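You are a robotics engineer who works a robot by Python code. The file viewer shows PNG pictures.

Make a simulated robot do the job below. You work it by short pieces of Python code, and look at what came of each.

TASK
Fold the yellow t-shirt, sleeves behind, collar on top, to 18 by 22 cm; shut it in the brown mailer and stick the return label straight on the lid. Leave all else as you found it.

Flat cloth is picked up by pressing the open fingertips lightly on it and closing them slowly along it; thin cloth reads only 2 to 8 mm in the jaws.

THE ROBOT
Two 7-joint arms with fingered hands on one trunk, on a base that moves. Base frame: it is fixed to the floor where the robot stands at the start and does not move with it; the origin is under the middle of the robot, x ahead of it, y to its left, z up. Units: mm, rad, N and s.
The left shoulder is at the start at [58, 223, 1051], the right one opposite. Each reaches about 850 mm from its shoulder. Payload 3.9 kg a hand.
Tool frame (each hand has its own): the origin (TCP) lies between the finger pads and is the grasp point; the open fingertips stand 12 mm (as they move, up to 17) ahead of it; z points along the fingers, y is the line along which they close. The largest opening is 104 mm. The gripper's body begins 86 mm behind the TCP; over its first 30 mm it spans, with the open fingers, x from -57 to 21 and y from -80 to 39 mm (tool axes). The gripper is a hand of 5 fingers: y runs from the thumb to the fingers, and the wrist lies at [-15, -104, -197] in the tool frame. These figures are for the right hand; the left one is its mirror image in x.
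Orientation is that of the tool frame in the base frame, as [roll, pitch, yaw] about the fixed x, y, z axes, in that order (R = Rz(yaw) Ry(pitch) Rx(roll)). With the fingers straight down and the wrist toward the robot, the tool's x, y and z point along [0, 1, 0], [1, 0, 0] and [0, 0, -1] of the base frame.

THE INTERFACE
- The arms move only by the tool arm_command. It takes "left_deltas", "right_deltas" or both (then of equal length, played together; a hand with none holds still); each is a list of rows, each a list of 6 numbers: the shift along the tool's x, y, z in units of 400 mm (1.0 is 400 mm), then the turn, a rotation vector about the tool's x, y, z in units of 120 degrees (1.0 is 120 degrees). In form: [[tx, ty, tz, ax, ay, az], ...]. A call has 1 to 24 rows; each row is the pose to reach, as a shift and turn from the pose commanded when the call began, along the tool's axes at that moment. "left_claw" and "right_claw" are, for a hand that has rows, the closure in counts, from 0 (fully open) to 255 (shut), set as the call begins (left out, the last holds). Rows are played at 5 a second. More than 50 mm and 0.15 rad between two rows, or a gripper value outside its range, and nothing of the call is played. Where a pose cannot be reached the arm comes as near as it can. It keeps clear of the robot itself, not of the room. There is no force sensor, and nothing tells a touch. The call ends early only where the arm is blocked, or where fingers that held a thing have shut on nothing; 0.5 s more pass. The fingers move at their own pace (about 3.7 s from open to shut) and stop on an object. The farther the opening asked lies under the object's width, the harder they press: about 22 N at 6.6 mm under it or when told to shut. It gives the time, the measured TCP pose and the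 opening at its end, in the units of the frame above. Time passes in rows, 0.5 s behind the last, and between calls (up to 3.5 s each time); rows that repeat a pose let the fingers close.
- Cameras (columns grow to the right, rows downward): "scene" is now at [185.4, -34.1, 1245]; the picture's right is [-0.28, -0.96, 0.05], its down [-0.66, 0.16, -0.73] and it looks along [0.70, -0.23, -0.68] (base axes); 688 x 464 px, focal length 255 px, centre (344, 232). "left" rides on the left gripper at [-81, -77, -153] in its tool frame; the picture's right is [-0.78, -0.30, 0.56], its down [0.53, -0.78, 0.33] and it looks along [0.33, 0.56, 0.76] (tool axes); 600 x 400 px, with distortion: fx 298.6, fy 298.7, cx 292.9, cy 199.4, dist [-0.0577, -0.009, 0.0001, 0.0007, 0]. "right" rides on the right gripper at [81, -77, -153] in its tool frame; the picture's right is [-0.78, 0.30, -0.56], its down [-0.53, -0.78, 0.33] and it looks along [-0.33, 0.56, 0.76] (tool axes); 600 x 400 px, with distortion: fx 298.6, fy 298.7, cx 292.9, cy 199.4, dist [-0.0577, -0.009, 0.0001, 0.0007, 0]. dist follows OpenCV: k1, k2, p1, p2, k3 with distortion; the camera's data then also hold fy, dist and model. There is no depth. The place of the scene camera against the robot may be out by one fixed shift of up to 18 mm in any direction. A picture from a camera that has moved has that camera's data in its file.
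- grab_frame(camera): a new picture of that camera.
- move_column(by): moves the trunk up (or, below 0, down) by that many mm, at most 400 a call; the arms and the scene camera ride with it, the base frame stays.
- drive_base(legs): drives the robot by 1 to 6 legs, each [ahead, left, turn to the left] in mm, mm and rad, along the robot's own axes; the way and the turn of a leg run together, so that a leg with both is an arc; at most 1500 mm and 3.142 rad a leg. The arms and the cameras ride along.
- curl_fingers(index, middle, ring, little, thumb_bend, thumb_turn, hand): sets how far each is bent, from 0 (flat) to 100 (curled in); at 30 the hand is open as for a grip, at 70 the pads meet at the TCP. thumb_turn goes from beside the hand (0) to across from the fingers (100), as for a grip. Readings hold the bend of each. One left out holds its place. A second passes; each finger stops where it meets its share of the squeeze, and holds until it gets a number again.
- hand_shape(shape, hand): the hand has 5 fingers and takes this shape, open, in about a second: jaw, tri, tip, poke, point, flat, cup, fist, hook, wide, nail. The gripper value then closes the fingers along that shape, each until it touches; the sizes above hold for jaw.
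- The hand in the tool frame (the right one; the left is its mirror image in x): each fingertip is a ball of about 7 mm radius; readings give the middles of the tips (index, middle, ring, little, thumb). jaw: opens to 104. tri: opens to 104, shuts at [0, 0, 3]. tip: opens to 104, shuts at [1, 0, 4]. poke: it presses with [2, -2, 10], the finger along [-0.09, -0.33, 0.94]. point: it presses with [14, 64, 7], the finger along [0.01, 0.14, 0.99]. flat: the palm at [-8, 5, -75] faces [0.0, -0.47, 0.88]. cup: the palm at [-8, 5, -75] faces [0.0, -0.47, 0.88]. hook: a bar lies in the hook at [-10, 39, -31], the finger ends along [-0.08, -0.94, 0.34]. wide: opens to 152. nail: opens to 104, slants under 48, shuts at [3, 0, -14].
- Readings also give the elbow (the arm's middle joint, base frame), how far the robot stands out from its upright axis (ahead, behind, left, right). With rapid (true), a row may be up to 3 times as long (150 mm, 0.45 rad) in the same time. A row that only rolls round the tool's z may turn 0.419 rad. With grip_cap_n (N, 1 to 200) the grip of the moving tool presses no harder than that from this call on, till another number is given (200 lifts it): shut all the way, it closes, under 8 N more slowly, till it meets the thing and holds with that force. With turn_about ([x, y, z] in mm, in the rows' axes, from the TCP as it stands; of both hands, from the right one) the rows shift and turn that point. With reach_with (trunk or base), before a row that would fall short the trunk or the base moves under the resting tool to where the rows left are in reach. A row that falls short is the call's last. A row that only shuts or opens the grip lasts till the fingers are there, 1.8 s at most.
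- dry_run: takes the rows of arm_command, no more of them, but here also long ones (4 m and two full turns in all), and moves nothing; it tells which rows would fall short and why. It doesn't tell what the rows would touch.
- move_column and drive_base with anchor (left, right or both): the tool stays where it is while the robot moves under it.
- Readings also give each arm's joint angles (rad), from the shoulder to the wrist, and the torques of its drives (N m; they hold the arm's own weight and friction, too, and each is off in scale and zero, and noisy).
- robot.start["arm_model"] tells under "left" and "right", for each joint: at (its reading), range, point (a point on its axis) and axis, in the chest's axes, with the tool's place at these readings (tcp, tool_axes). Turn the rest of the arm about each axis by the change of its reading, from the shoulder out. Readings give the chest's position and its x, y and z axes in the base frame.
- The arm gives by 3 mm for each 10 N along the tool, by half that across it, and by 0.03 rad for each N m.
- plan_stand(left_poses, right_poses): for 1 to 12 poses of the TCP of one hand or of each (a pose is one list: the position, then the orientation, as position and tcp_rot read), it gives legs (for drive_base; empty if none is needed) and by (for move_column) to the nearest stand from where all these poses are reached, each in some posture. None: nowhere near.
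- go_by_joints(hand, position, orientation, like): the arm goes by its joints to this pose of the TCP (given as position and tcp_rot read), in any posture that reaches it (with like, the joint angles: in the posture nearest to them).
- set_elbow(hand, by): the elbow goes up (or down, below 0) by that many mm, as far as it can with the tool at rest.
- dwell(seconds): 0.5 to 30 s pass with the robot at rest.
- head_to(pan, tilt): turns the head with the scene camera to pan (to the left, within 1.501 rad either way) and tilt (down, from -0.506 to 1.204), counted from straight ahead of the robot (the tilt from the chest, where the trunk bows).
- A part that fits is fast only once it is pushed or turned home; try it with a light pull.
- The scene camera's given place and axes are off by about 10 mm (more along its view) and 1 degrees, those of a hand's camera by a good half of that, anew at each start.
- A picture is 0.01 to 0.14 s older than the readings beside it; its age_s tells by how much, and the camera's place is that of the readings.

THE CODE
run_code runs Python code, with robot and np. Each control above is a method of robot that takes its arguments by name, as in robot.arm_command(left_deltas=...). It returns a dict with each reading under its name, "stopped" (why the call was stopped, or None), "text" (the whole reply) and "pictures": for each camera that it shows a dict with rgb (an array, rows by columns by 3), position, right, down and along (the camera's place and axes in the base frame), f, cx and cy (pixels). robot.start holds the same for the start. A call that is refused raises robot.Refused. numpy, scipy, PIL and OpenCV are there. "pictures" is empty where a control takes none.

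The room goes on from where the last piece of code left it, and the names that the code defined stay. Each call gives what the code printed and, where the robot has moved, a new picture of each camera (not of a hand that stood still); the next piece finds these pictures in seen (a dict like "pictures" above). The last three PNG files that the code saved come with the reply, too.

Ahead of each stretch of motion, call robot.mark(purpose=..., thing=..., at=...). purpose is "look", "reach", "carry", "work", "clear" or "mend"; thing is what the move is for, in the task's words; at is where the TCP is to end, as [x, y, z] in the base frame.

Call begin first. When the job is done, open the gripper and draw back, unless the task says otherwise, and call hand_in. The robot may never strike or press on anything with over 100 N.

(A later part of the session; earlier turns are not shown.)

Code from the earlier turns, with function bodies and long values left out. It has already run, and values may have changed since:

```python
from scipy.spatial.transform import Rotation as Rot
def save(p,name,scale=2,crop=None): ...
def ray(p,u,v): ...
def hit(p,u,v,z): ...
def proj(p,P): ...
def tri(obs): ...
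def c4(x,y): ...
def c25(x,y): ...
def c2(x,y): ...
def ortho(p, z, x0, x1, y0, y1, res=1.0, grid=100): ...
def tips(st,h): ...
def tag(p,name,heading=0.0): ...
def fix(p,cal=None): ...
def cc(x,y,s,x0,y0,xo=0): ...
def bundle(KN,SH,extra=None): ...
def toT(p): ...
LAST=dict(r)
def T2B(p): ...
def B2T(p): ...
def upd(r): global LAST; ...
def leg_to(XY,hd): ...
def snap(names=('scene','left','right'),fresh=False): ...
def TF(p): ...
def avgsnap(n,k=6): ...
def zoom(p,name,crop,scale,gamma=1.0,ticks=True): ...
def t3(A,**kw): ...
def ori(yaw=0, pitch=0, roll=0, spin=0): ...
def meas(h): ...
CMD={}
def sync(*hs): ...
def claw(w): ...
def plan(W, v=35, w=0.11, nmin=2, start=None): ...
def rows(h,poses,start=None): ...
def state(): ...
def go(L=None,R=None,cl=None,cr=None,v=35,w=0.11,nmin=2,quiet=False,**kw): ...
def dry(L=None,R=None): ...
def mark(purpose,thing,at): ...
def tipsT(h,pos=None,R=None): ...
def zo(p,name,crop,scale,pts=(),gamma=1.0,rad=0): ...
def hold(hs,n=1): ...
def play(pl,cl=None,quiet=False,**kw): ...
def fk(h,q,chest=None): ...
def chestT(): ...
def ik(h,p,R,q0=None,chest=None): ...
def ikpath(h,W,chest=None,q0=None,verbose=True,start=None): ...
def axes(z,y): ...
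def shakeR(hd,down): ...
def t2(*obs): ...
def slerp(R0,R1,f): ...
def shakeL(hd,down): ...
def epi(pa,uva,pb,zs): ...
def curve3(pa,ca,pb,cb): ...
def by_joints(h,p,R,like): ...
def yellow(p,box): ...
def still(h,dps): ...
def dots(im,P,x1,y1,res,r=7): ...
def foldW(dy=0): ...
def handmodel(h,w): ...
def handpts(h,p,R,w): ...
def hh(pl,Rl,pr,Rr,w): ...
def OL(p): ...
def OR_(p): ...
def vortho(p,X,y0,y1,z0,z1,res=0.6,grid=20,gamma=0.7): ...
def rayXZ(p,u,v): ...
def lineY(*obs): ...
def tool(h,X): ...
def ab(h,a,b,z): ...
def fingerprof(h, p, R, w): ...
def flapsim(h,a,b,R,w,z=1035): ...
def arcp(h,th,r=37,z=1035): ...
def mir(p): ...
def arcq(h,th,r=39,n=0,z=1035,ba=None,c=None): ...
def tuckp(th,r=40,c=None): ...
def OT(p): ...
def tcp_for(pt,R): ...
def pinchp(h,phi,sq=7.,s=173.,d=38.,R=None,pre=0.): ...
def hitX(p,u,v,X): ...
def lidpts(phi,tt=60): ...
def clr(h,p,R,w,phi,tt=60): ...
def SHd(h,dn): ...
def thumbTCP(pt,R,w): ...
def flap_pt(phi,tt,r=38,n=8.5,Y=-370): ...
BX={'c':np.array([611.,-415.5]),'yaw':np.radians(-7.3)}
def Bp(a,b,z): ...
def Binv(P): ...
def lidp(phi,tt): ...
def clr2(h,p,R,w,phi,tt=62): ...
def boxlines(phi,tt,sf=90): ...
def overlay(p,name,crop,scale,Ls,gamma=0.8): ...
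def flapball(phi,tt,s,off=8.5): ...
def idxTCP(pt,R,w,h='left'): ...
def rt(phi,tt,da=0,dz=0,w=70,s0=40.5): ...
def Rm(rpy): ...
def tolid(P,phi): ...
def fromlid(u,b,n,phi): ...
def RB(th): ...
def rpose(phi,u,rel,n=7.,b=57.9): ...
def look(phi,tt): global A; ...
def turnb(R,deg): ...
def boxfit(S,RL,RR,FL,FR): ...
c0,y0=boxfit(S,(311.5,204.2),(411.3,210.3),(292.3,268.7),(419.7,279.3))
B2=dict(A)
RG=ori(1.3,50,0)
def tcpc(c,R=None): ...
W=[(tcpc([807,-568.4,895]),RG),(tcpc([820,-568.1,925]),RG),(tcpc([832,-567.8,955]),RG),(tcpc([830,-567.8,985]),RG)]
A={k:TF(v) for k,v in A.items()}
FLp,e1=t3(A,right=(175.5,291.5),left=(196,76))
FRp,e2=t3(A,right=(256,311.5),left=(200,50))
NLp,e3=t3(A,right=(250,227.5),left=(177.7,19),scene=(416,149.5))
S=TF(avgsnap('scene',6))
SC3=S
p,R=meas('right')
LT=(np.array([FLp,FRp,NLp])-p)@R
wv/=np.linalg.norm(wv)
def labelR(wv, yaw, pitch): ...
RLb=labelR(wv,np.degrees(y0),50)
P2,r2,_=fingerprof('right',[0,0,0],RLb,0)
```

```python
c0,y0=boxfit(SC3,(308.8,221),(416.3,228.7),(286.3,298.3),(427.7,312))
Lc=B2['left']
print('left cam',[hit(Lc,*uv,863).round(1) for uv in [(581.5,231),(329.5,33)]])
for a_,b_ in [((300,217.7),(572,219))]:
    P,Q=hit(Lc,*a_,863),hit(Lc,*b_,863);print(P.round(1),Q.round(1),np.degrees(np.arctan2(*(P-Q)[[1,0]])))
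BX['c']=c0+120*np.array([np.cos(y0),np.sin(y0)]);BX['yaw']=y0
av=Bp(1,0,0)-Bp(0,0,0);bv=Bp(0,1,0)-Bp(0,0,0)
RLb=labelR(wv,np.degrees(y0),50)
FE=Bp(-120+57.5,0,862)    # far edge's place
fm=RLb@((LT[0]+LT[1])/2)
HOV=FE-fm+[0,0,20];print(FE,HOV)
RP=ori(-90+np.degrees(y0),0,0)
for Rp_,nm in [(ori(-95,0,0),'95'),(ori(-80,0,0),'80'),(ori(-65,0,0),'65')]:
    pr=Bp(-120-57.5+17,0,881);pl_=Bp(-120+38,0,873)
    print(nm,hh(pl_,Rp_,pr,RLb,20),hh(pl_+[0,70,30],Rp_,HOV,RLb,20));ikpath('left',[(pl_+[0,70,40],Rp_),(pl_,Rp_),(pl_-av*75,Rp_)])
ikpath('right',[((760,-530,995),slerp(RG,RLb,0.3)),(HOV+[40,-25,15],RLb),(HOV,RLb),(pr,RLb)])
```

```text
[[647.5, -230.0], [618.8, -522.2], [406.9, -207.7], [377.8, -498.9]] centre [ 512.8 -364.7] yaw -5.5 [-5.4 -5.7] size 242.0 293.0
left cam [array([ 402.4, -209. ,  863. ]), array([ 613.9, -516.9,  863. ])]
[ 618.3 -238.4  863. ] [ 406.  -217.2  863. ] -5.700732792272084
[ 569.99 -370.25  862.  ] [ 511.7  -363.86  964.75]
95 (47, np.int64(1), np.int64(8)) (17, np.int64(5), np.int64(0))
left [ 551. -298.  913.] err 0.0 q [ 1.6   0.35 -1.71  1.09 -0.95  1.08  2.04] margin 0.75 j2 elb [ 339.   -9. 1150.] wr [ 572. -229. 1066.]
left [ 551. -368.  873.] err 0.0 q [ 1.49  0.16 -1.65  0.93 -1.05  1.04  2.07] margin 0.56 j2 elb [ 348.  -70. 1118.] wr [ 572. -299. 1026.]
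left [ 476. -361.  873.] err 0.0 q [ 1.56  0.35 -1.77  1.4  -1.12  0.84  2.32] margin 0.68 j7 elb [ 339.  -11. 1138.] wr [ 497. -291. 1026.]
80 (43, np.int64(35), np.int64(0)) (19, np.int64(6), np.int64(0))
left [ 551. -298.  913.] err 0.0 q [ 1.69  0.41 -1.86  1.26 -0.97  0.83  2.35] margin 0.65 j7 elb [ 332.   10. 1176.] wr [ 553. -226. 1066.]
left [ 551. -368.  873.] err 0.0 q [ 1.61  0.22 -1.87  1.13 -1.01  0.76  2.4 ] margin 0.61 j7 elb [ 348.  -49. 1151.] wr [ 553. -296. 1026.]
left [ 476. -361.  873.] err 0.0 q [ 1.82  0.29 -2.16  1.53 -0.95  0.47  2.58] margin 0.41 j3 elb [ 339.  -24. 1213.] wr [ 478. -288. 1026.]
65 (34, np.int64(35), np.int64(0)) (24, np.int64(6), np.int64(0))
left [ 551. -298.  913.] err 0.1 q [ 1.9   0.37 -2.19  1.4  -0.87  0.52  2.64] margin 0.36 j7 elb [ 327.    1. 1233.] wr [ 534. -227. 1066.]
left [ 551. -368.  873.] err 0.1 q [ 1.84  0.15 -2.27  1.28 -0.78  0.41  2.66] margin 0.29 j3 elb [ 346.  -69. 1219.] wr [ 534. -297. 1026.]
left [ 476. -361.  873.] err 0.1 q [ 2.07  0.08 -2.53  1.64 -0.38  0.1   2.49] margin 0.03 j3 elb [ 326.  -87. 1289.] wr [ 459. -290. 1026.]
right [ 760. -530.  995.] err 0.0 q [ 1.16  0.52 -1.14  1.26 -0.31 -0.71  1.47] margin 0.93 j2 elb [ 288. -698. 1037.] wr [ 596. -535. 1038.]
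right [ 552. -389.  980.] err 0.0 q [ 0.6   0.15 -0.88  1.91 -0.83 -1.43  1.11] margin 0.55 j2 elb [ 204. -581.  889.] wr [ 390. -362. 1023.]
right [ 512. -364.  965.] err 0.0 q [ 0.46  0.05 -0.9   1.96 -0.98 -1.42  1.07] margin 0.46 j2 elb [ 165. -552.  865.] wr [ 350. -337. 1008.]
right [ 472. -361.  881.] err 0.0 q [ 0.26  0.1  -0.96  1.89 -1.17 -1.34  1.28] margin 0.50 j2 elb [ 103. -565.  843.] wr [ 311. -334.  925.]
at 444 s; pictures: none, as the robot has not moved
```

```python
RP=ori(-88,0,0)
WR=[((775,-540,992),slerp(RG,RLb,0.25)),(HOV+[55,-30,14],slerp(RG,RLb,0.9)),(HOV,RLb)]
l0,Rl0=CMD['left'];LW=np.array([600,-262,922.])
WL=[(l0+(LW-l0)*0.2,slerp(Rl0,RP,0.25)),(l0+(LW-l0)*0.85,slerp(Rl0,RP,0.9)),(LW,RP)]
pl=plan({'left':WL,'right':WR},v=[22,26,18],w=0.08)
print(len(pl['left']),min(hh(a,b,p,R,45)[0] for (a,b),(p,R) in zip(pl['left'],pl['right'])))
r=robot.dry_run(left_deltas=rows('left',WL),right_deltas=rows('right',WR));print(r['text'].split('\n')[0])
if r['text'].startswith('every row'):
    mark('carry','return label',HOV)
    try: play(pl,{'left':claw(44)})
    except RuntimeError: sync()
    A={k:TF(avgsnap(k,3)) for k in ('scene','left','right')}
    print(LAST['right_fingertips'])
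    zoom(A['right'],'r.png',(120,160,400,400),3.8,0.65)
    zoom(A['left'],'l.png',(280,40,560,280),3.8,0.7)
    zoom(A['scene'],'s.png',(280,190,440,325),6,0.7)
```

```text
18 67
every row is in reach
left [ 600.2 -261.8  921.8] err [ 0.2  0.2 -0.2] rot err 0.003 w 44.0 q [ 1.73  0.28 -2.04  0.85 -0.56  1.05  1.86] elb [ 342.  -31. 1187.]
right [ 512.3 -364.2  964.5] err [ 0.6 -0.4 -0.3] rot err 0.003 w 0.0 q [ 0.92  0.27 -1.36  1.96 -0.64 -1.82  1.44] elb [ 269. -619.  956.]
t 448.1 chest [ -15. -326. 1162.] [-277.0, 115.0]
[[6.4, 3.0, 4.4], [-9.5, 5.7, 2.5], [-27.2, -3.9, -1.8], [-42.0, 0.7, -11.5], [0.9, -6.6, 2.2]]
at 448 s; pictures: scene, right, left, r.png, l.png, s.png
```

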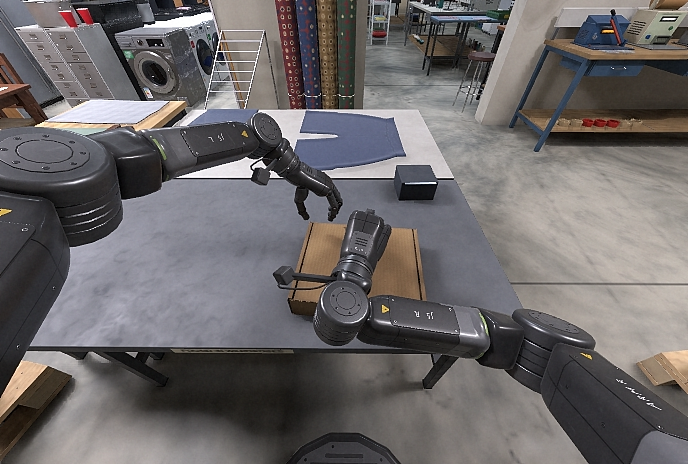

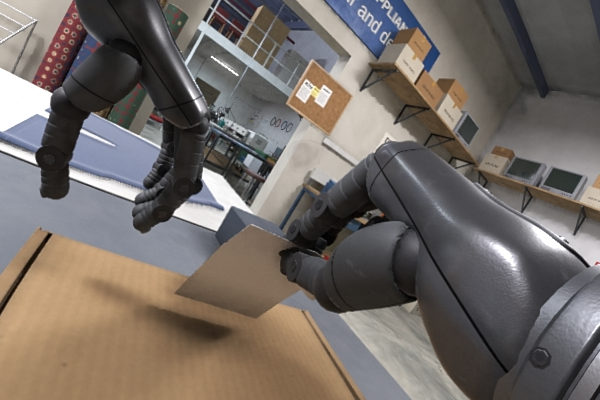

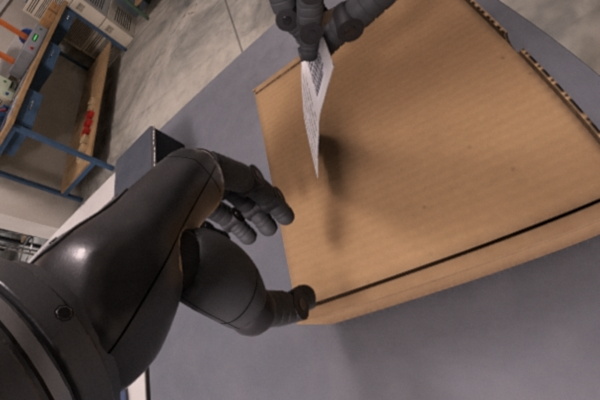

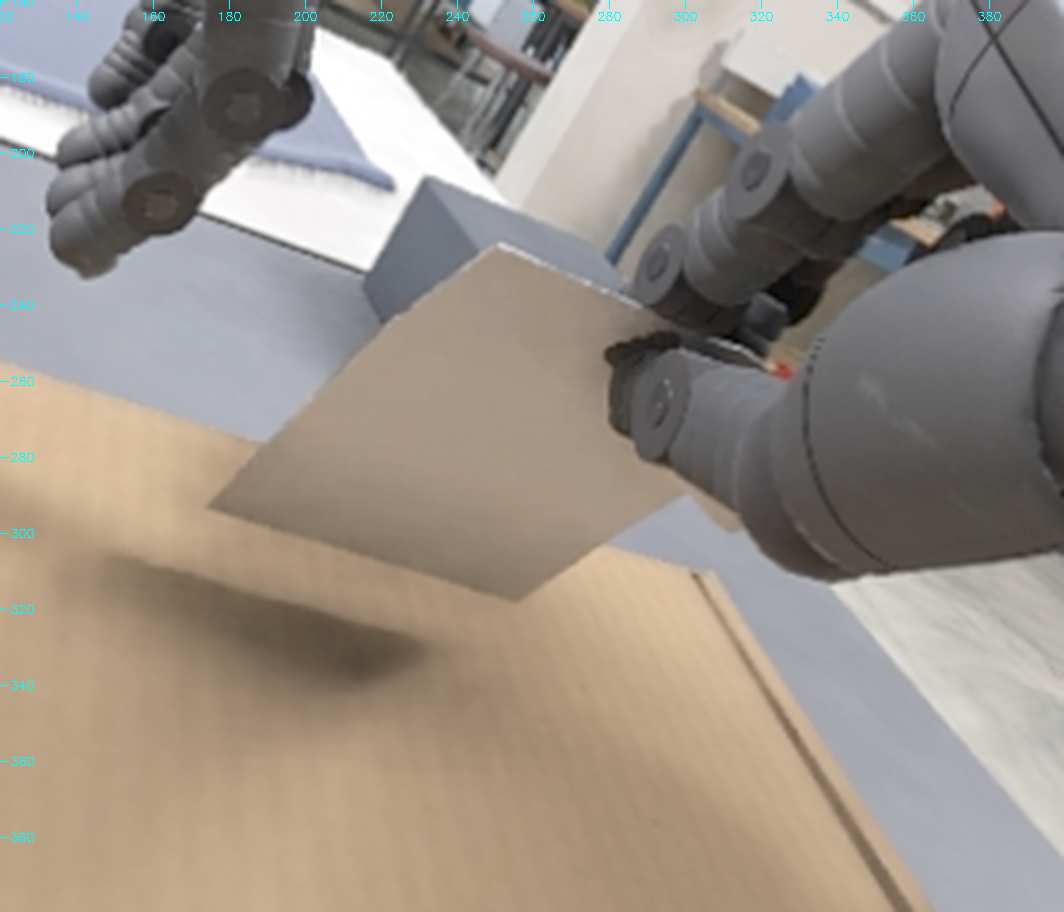

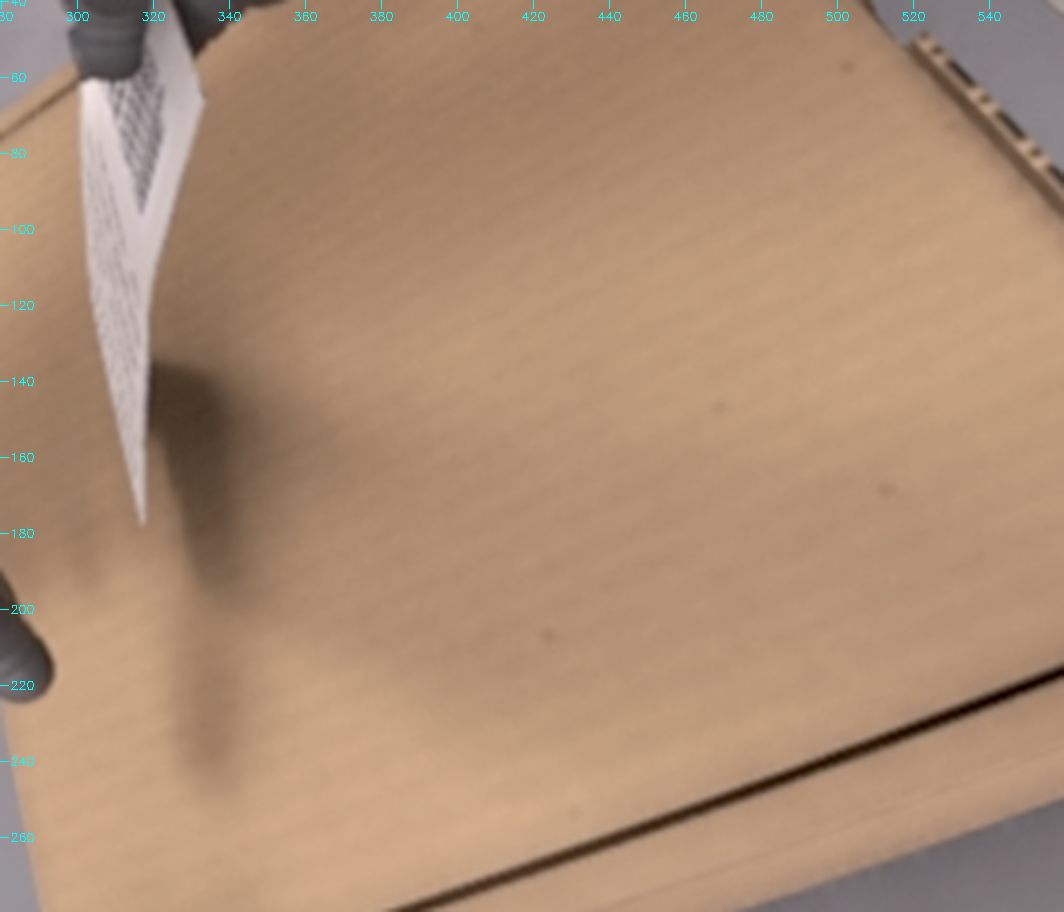

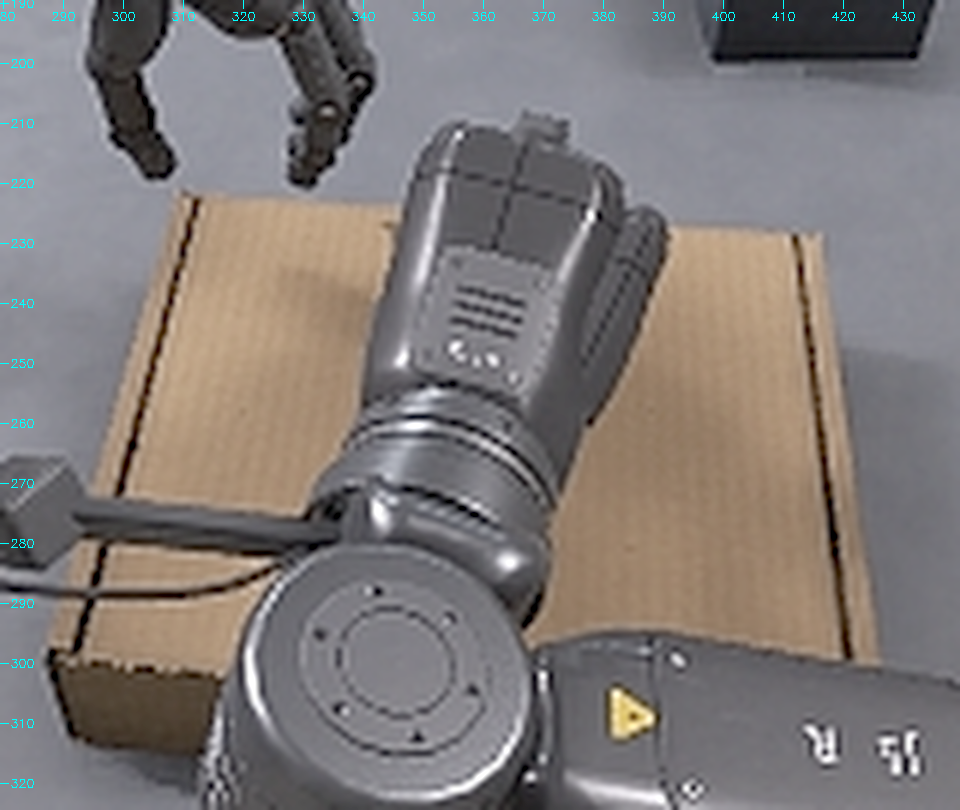

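```python
H2=dict(A)
zoom(A['left'],'l.png',(280,20,360,190),6,0.7)
zoom(A['right'],'r.png',(160,210,280,330),8,0.7)
def ray(p,u,v):
    o=np.array(p['position']);a=hit(p,u,v,o[2]-100) ;d=a-o
    if d@np.array(p['along'])<0: d=-d
    return o,d/np.linalg.norm(d)
def planeN(p,a,b):
    o,d1=ray(p,*a);_,d2=ray(p,*b);n=np.cross(d1,d2);return o,n/np.linalg.norm(n)
def onplane(p,uv,pl_):
    o,d=ray(p,*uv);return o+d*((pl_[0]-o)@pl_[1])/(d@pl_[1])
FLp,e1=t3(A,right=(174,293),left=(317.3,177.8));NLp,e3=t3(A,right=(251,223.5),left=(333.7,66.5))
pf=planeN(A['left'],(317.3,177.8),(304.5,122));FRp=onplane(A['right'],(256,318.3),pf);FL2=onplane(A['right'],(174,293),pf)
print(FLp,e1,NLp,e3,FRp.round(1),FL2.round(1),proj(A['left'],FRp))
print('box frame',Binv(np.array([FLp,FRp,NLp])).round(1),np.linalg.norm(FLp-FRp),np.linalg.norm(FLp-NLp))
print('lid seam left cam',Binv(hit(A['left'],400,274.5,863)).round(1),Binv(hit(A['left'],558,217,862)).round(1))
print('hinge right cam',Binv(hit(A['right'],130,258.5,863)).round(1),Binv(hit(A['right'],300,308.7,863)).round(1))
```

```text
Traceback (most recent call last):
  File "code2", line 21, in hit
    o,d=ray(p,u,v); return o+d*(z-o[2])/d[2]
        ~~~^^^^^^^
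  File "code213", line 6, in ray
    o=np.array(p['position']);a=hit(p,u,v,o[2]-100) ;d=a-o
                                ~~~^^^^^^^^^^^^^^^^
  File "code2", line 21, in hit
    o,d=ray(p,u,v); return o+d*(z-o[2])/d[2]
        ~~~^^^^^^^
  File "code213", line 6, in ray
    o=np.array(p['position']);a=hit(p,u,v,o[2]-100) ;d=a-o
                                ~~~^^^^^^^^^^^^^^^^
RecursionError: maximum recursion depth exceeded
at 448 s; pictures: l.png, r.png
```

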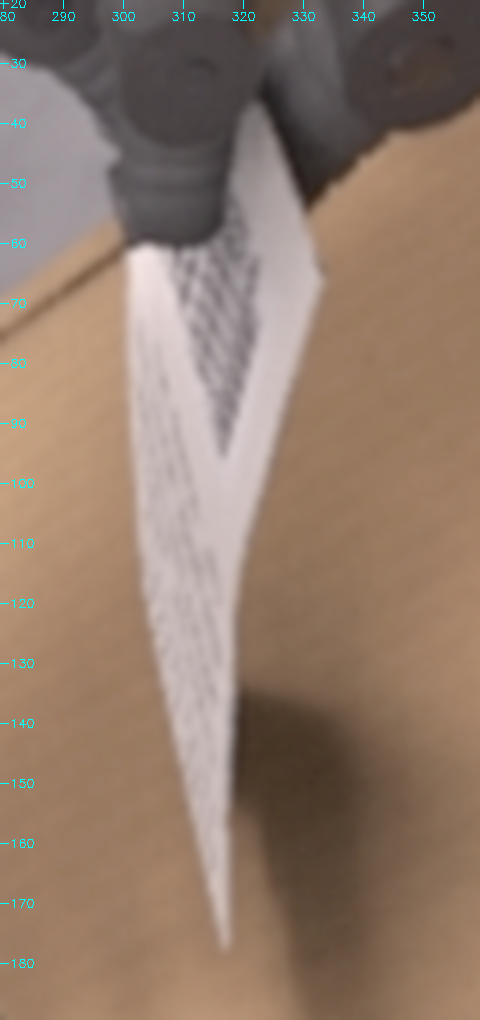

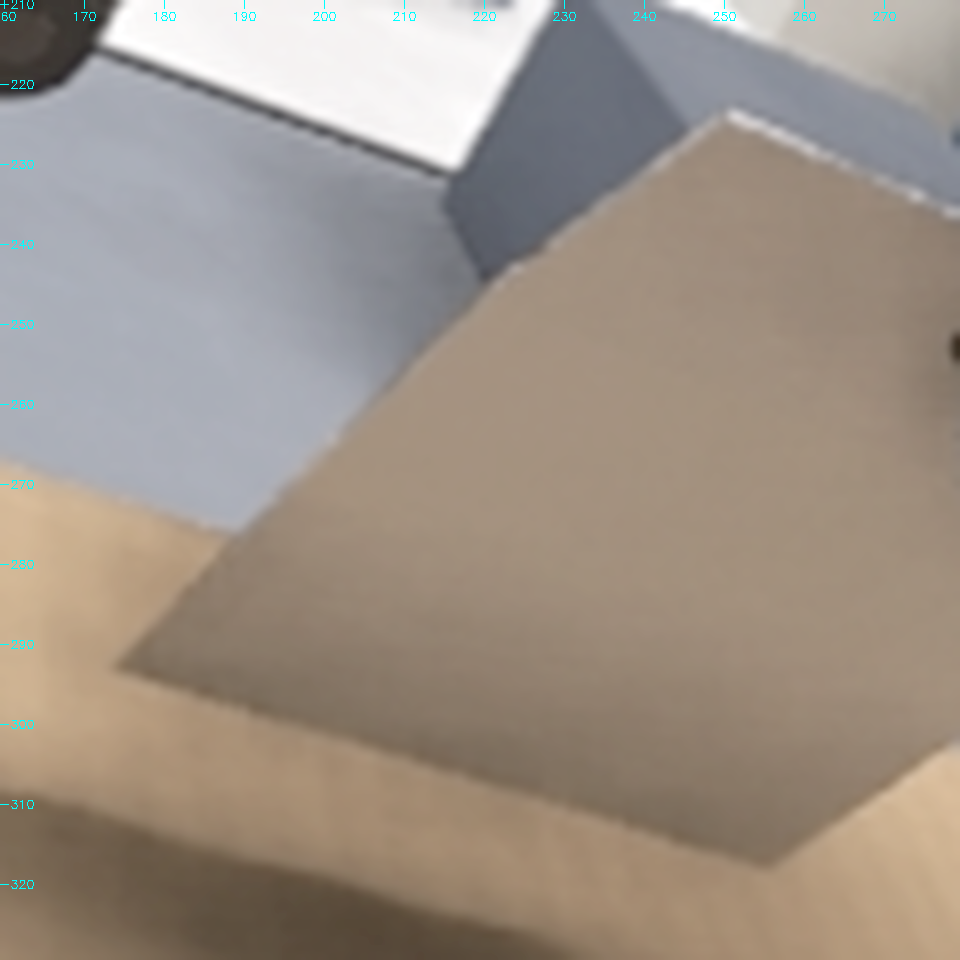

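```python
def ray(p,u,v):
    x=(u-p['cx'])/p['f'];y=(v-p['cy'])/p.get('fy',p['f'])
    if 'dist' in p:
        k1,k2,p1,p2,k3=p['dist'];x0,y0_=x,y
        for _ in range(20):
            r2=x*x+y*y;s=1+k1*r2+k2*r2*r2+k3*r2**3
            x,y=(x0-2*p1*x*y-p2*(r2+2*x*x))/s,(y0_-p1*(r2+2*y*y)-2*p2*x*y)/s
    d=np.array(p['along'])+x*np.array(p['right'])+y*np.array(p['down'])
    return np.array(p['position'],float),d/np.linalg.norm(d)
print(hit(SC3,308.8,221,862),hit(Lc,581.5,231,863))
FLp,e1=t3(A,right=(174,292.7),left=(317.2,178.5));NLp,e3=t3(A,right=(250.5,223.3),left=(333.7,66.5))
pf=planeN(A['left'],(317.2,178.5),(304.3,123));FRp=onplane(A['right'],(255.7,318.2),pf);FL2=onplane(A['right'],(174,292.7),pf)
print(FLp,e1,NLp,e3,FRp.round(1),FL2.round(1),proj(A['left'],FRp))
print('box frame',Binv(np.array([FLp,FRp,NLp])).round(1),np.linalg.norm(FLp-FRp),np.linalg.norm(FLp-NLp))
print('lid seam left cam',Binv(hit(A['left'],400,274.5,863)).round(1),Binv(hit(A['left'],558,217,862)).round(1))
print('hinge right cam',Binv(hit(A['right'],130,258.5,863)).round(1),Binv(hit(A['right'],300,309,863)).round(1))
```

```text
[ 647.49 -230.01  862.  ] [ 402.37 -208.98  863.  ]
[ 575.9 -332.8  878.2] [1.1, 1.1] [ 512.2 -323.1  971.4] [1.5, 1.5] [ 564.4 -409.   878. ] [ 574.8 -333.2  879.6] [[302.26 114.27]]
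box frame [[ -60.2   37.8  878.2]
 [ -64.3  -39.1  878. ]
 [-124.6   41.4  971.4]] 77.03159338125195 113.30498665107365
lid seam left cam [[-95.1 135.6 863. ]] [[-196.9  135.9  862. ]]
hinge right cam [[ -1.7  69.6 863. ]] [[   0.7 -135.4  863. ]]
at 448 s; pictures: none, as the robot has not moved
```

```python
p0,R0=CMD['right']
Rz=Rot.from_euler('z',2.4,degrees=True).as_matrix();RL2=Rz@R0
fe=(FL2+FRp)/2;fe[2]=878.5
pin=meas('right')[0]+3.5*R0[:,2];d=Rz@(pin-fe);print('pinch rel far edge',d.round(1),d@av,d@bv)
db=d@bv;off=p0-meas('right')[0]
FE=Bp(-62.5,0,862.5)
def layp(al,r): return FE+av*(-r*np.cos(np.radians(al)))+bv*db+[0,0,r*np.sin(np.radians(al))]-3.5*RL2[:,2]+off
al0=np.degrees(np.arctan2(d[2],-(d@av)));r0=np.hypot(d[2],d@av);print(al0,r0)
WR=[(layp(al0,r0)+[0,0,6],RL2),(layp(al0-4,r0-0.3),RL2),(layp(42,r0-0.5),RL2),(layp(31,r0-1.3),RL2),(layp(21,r0-2.6),RL2),(layp(11.8,r0-4.5),RL2)]
for p,_ in WR: print(p.round(1),Binv(p).round(1))
print(clr2('right',WR[-1][0],RL2,0,90,90))
r=robot.dry_run(right_deltas=rows('right',WR));print(r['text'].split('\n')[0])
if r['text'].startswith('every row'):
    mark('carry','return label',WR[-1][0])
    try: go(R=WR,v=[6,5,7,8,8,6],w=0.03)
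    except RuntimeError: sync()
    A={k:TF(avgsnap(k,2)) for k in ('scene','left','right')}
    print(LAST['right_fingertips'])
    zoom(A['right'],'r.png',(160,140,420,340),4,0.65)
    zoom(A['left'],'l.png',(290,20,510,240),4.6,0.7)
    zoom(A['scene'],'s.png',(280,190,440,325),6,0.7)
```

```text
pinch rel far edge [-54.9   4.   83.7] -55.020108277285274 -1.3121367371042105
56.692867024748324 100.19562257352574
[ 511.8 -365.4  954.8] [[-120.8   -0.8  954.8]]
[ 506.3 -364.9  944.5] [[-126.4   -0.8  944.5]]
[ 492.9 -363.6  931.7] [[-139.9   -0.8  931.7]]
[ 482.2 -362.6  915.9] [[-150.6   -0.8  915.9]]
[ 475.9 -362.   900. ] [[-156.9   -0.8  900. ]]
[ 473.4 -361.7  884.6] [[-159.5   -0.8  884.6]]
{'lid': 5, 'tuck': 13, 'side': 87, 'box': 8, 'table': 70}
every row is in reach
left [ 600.1 -261.   921.7] err [ 0.1  1.  -0.3] rot err 0.002 w 44.0 q [ 1.73  0.28 -2.04  0.85 -0.56  1.06  1.86] elb [ 342.  -31. 1187.]
right [ 472.7 -359.9  887.5] err [-0.7  1.9  2.9] rot err 0.005 w 0.0 q [ 0.72  0.3  -1.44  1.92 -0.83 -1.74  1.54] elb [ 223. -628.  913.]
t 451.5 chest [ -16. -326. 1162.] [-277.0, 115.0]
[[6.2, 2.9, 3.4], [-10.6, 6.8, 2.0], [-26.4, -2.2, -1.3], [-42.0, 0.7, -11.5], [1.6, -5.2, 2.2]]
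at 452 s; pictures: scene, right, r.png, l.png, s.png
```

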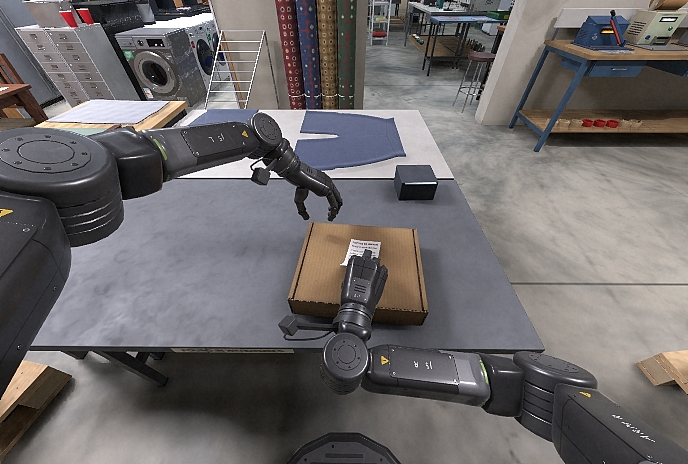

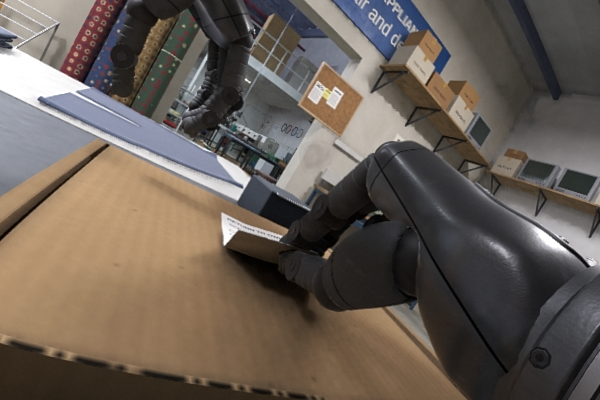

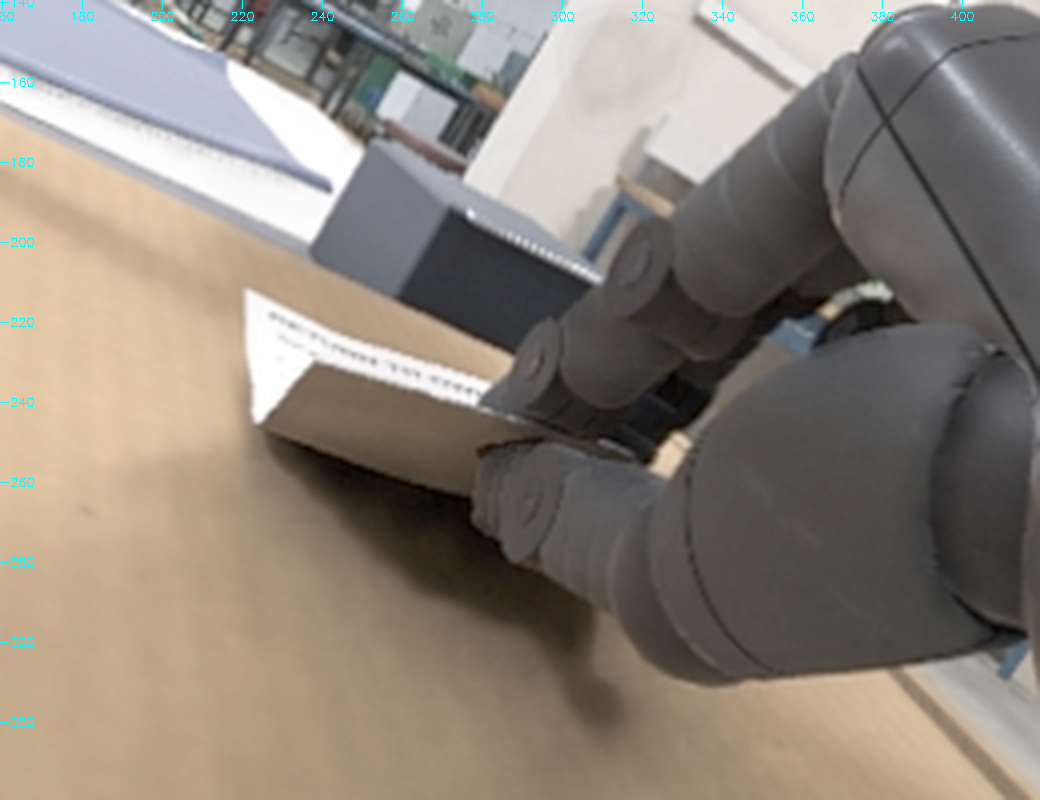

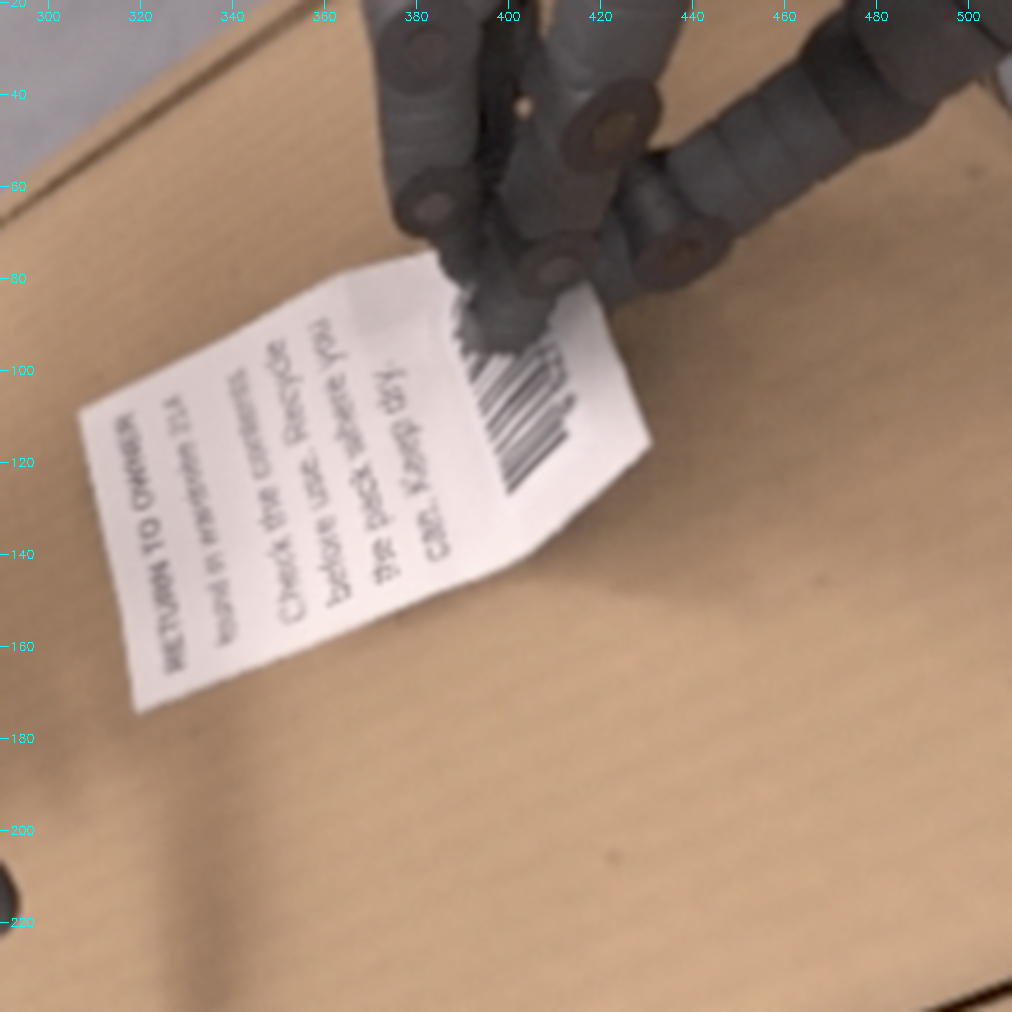

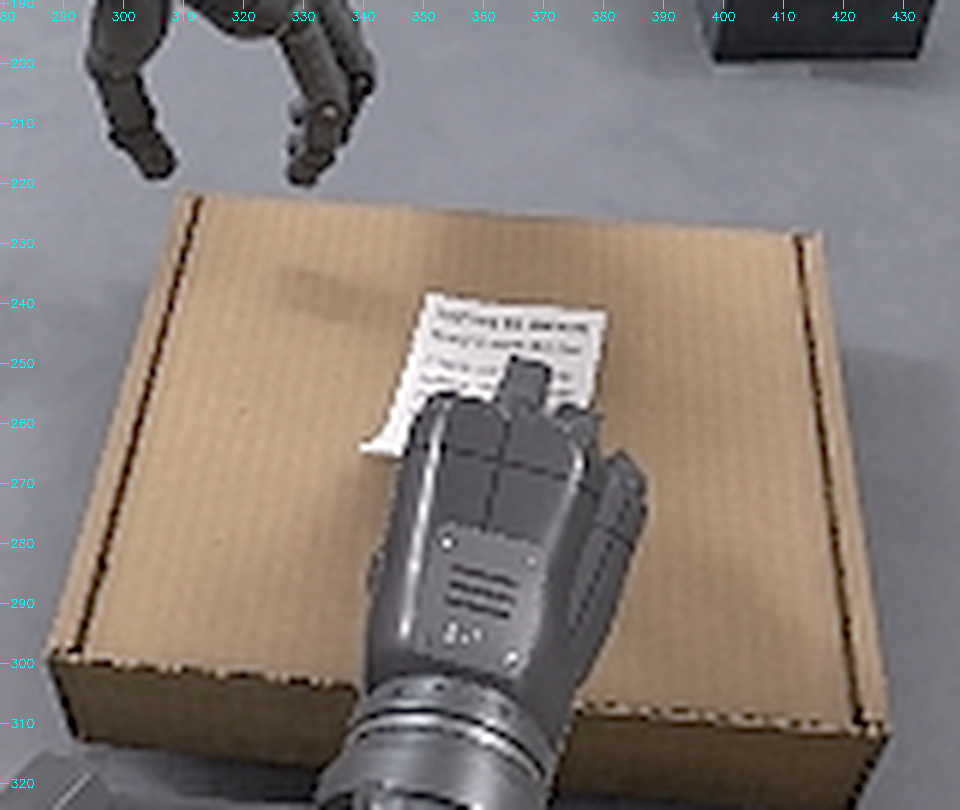

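```python
Lf=A['left'];S=A['scene'];Rr=A['right']
for z in (863,866):
    P=Binv(np.array([hit(Lf,*uv,z) for uv in [(319,174.5),(306.2,108.8),(401,142.5),(364,79)]]));print(z,P.round(1))
    print('far edge',np.degrees(np.arctan2(-(P[0,0]-P[1,0]),P[0,1]-P[1,1])).round(1),'left side',np.degrees(np.arctan2(P[0,1]-P[2,1],P[0,0]-P[2,0])).round(1),'right side',np.degrees(np.arctan2(P[1,1]-P[3,1],P[1,0]-P[3,0])).round(1))
print('scene',Binv(np.array([hit(S,*uv,863) for uv in [(350.5,238),(380.7,241.2)]])).round(1))
print('FL',Binv(t3(A,left=(319,174.5),right=(220.5,211.3))[0]),'hinge L',Binv(t3(A,left=(401,142.5),right=(223,245.5))[0]),'NL',Binv(t3(A,left=(431.3,115.5),right=(238,229.3))[0]))
print('FR',Binv(t3(A,left=(306.2,108.8),scene=(380.7,241.2))[0]),Binv(t3(A,left=(319,174.5),scene=(350.5,238))[0]))
print('seam',Binv(hit(Lf,400,274.5,863)).round(1),Binv(hit(Lf,558,217,862)).round(1))
print(Binv(tipsT('right')).round(1))
```

```text
863 [[ -57.6   26.2  863. ]
 [ -64.9  -58.5  863. ]
 [-134.7   37.2  863. ]
 [-131.   -49.2  863. ]]
far edge -4.9 left side -8.2 right side -8.0
866 [[ -58.8   28.3  866. ]
 [ -65.9  -55.2  866. ]
 [-134.7   39.2  866. ]
 [-131.1  -46.   866. ]]
far edge -4.9 left side -8.2 right side -8.0
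scene [[-53.5  26.9 863. ]
 [-56.8 -50.9 863. ]]
FL [[-58.52  27.46 865.5 ]] hinge L [[-134.84   37.45  865.3 ]] NL [[-162.03   44.36  887.8 ]]
FR [[-67.14 -49.53 872.3 ]] [[-57.7   27.24 865.9 ]]
seam [[-95.2 136.3 863. ]] [[-197.   136.6  862. ]]
[[-155.1    6.4  888. ]
 [-156.   -10.7  890.5]
 [-166.4  -24.7  884.4]
 [-174.6  -40.   891.9]
 [-161.7    3.2  882.3]]
at 452 s; pictures: none, as the robot has not moved
```

```python
H3=dict(A)
zoom(A['right'],'r.png',(210,200,330,275),9,0.7)
zoom(A['left'],'l.png',(295,55,445,185),7,0.8)
zoom(TF(avgsnap('scene',6)),'s.png',(332,230,392,275),16,0.8)
```

```text
at 452 s; pictures: r.png, l.png, s.png
```

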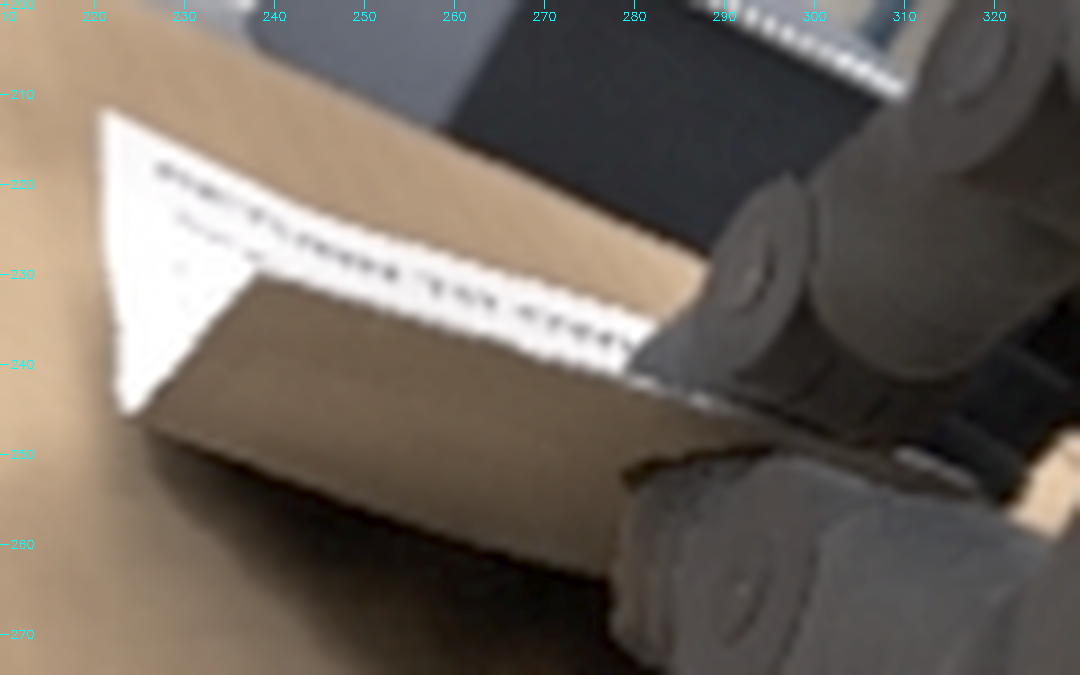

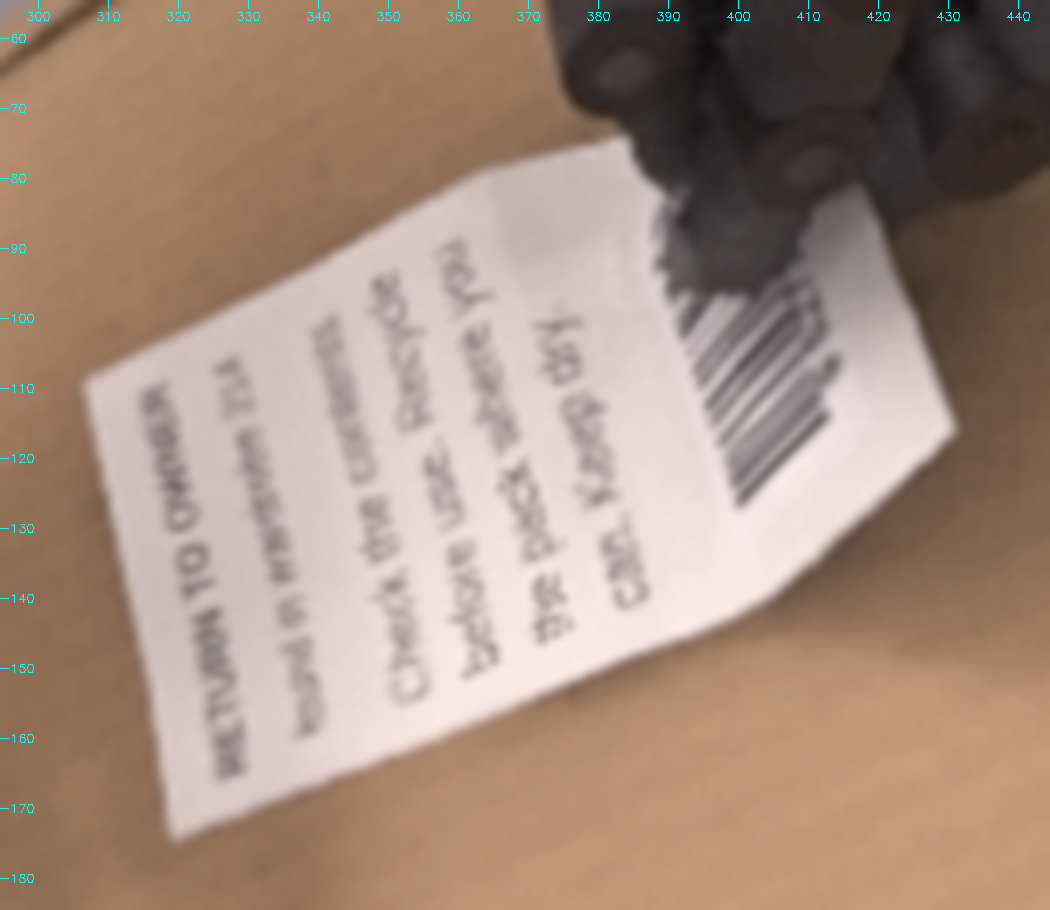

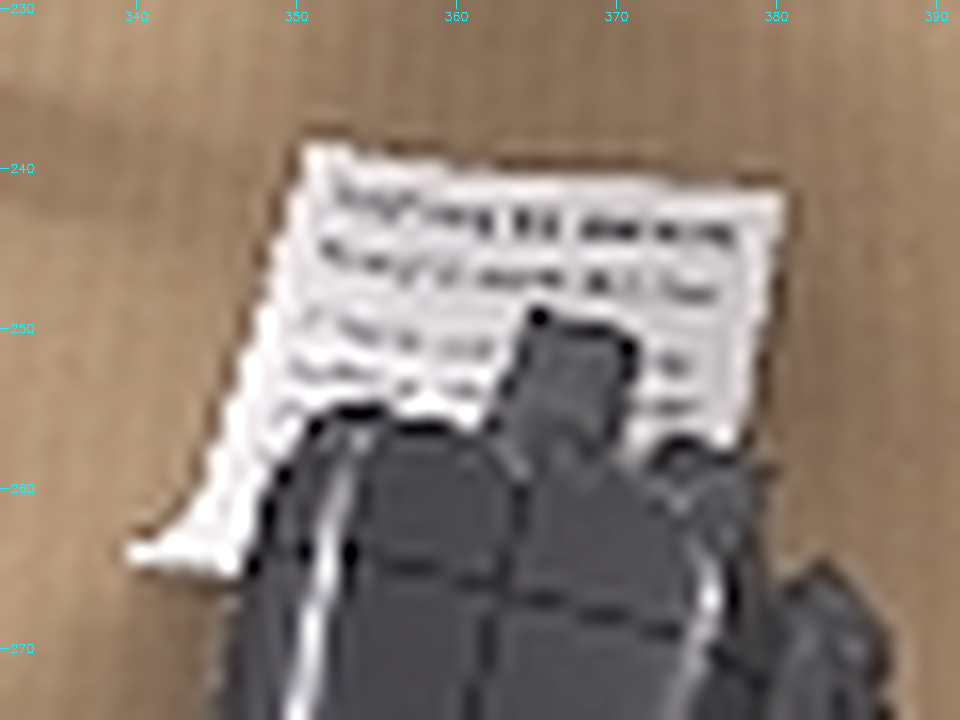

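```python
Lf=A['left'];Rr=A['right']
pf=planeN(Lf,(319,174.5),(306.2,108.8))
print('far',Binv(np.array([onplane(Rr,uv,pf) for uv in [(220.5,211.3),(243,222.3),(262,228.7),(282,235)]])).round(1))
pn=planeN(Lf,(431.3,115.8),(418,82))
NE=np.array([onplane(Rr,uv,pn) for uv in [(238,229.3),(279,240.8),(310,249.5)]]);print('near',Binv(NE).round(1))
w2=NE[0]-NE[2];w2/=np.linalg.norm(w2);print('near-edge dir (a,b,z)',np.array([w2@av,w2@bv,w2[2]]).round(3),'tool',(w2@meas('right')[1]).round(3),'before',wv.round(3))
# the same near edge while hanging
pn=planeN(H2['left'],(333.7,66.5),(323,36));NE0=np.array([onplane(H2['right'],uv,pn) for uv in [(250.5,223.3),(286,238.5)]]);w0=NE0[0]-NE0[1];w0/=np.linalg.norm(w0)
print('hanging',Binv(NE0).round(1),np.array([w0@av,w0@bv,w0[2]]).round(3),(w0@RLb).round(3))
print('NL in tool now',((NE[0]-meas('right')[0])@meas('right')[1]).round(1),'hanging',((NE0[0]-np.array([512.3,-364.2,964.5]))@RLb).round(1))
```

```text
far [[-58.8  27.1 865.8]
 [-60.7   3.9 865.6]
 [-63.5 -14.7 868.3]
 [-66.7 -34.9 871.6]]
near [[-162.    43.7  888.3]
 [-165.3   19.4  892.7]
 [-167.9   -0.5  896.3]]
near-edge dir (a,b,z) [ 0.13  0.97 -0.18] tool [ 0.96 -0.2   0.16] before [ 0.98 -0.18 -0.08]
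hanging [[-125.    40.6  972.6]
 [-126.4   16.9  973.2]] [ 0.06  1.   -0.02] [ 0.99 -0.17 -0.03]
NL in tool now [41.9 -7.1 -4.1] hanging [ 39.1  -4.  -12. ]
at 452 s; pictures: none, as the robot has not moved
```

```python
pm,Rme=meas('right');p0,R0=CMD['right']
w2=0.138*av+0.974*bv+np.array([0,0,-0.18]);w2/=np.linalg.norm(w2)
ax=np.cross(w2,bv);ang=np.arcsin(np.linalg.norm(ax));C=Rot.from_rotvec(ax/np.linalg.norm(ax)*ang).as_matrix();print(np.degrees(ang))
RL3=C@Rme;pin=pm+3.5*Rme[:,2]
P3=pin+[0,0,0.5]-bv*2-3.5*RL3[:,2]
print(P3.round(1),Binv(P3+np.array(LAST['right_fingertips'])@RL3.T).round(1),clr2('right',P3,RL3,0,90,90),'pitch',np.degrees(np.arccos(-RL3[2,2])))
print('hand-hand',hh(CMD['left'][0],CMD['left'][1],P3,RL3,44),'cam z',(P3+RL3@np.array([86,-85,-164])).round(),'wrist',(P3+RL3@np.array([-15,-104,-197])).round())
WR=[(P3+[0,0,2],slerp(R0,RL3,0.5)),(P3,RL3)]
r=robot.dry_run(right_deltas=rows('right',WR));print(r['text'].split('\n')[0])
if r['text'].startswith('every row'):
    mark('mend','return label',P3)
    try: go(R=WR,v=4,w=0.04)
    except RuntimeError: sync()
    A={k:TF(avgsnap(k,2)) for k in ('scene','left','right')}
    print(LAST['right_fingertips'])
    zoom(A['right'],'r.png',(190,180,340,290),7,0.65)
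    zoom(A['left'],'l.png',(290,50,450,200),6.5,0.8)
    zoom(A['scene'],'s.png',(280,190,440,325),6,0.7)
```

```text
13.108693742718105
[ 472.5 -362.6  888. ] [[-155.8    4.2  889.6]
 [-154.4  -13.1  888.9]
 [-162.9  -27.1  880.2]
 [-168.7  -44.4  884.7]
 [-162.1    1.1  883.2]] {'lid': 9, 'tuck': 17, 'side': 83, 'box': 12, 'table': 74} pitch 50.781735603102405
hand-hand (108, np.int64(2), np.int64(0)) cam z [ 301. -273.  952.] wrist [ 254. -368.  933.]
every row is in reach
left [ 599.9 -262.1  921.8] err [-0.1 -0.1 -0.2] rot err 0.001 w 44.0 q [ 1.73  0.28 -2.04  0.84 -0.56  1.06  1.86] elb [ 342.  -32. 1186.]
right [ 471.8 -363.5  891.2] err [-0.7 -0.8  3.2] rot err 0.004 w 0.0 q [ 0.7   0.43 -1.42  2.02 -0.79 -1.57  1.73] elb [ 211. -668.  920.]
t 453.4 chest [ -17. -327. 1162.] [-277.0, 115.0]
[[6.9, 2.3, 3.9], [-10.1, 4.9, 2.9], [-26.3, -2.9, -1.5], [-42.0, 0.7, -11.5], [1.0, -5.9, 1.8]]
at 453 s; pictures: scene, right, r.png, l.png, s.png
```

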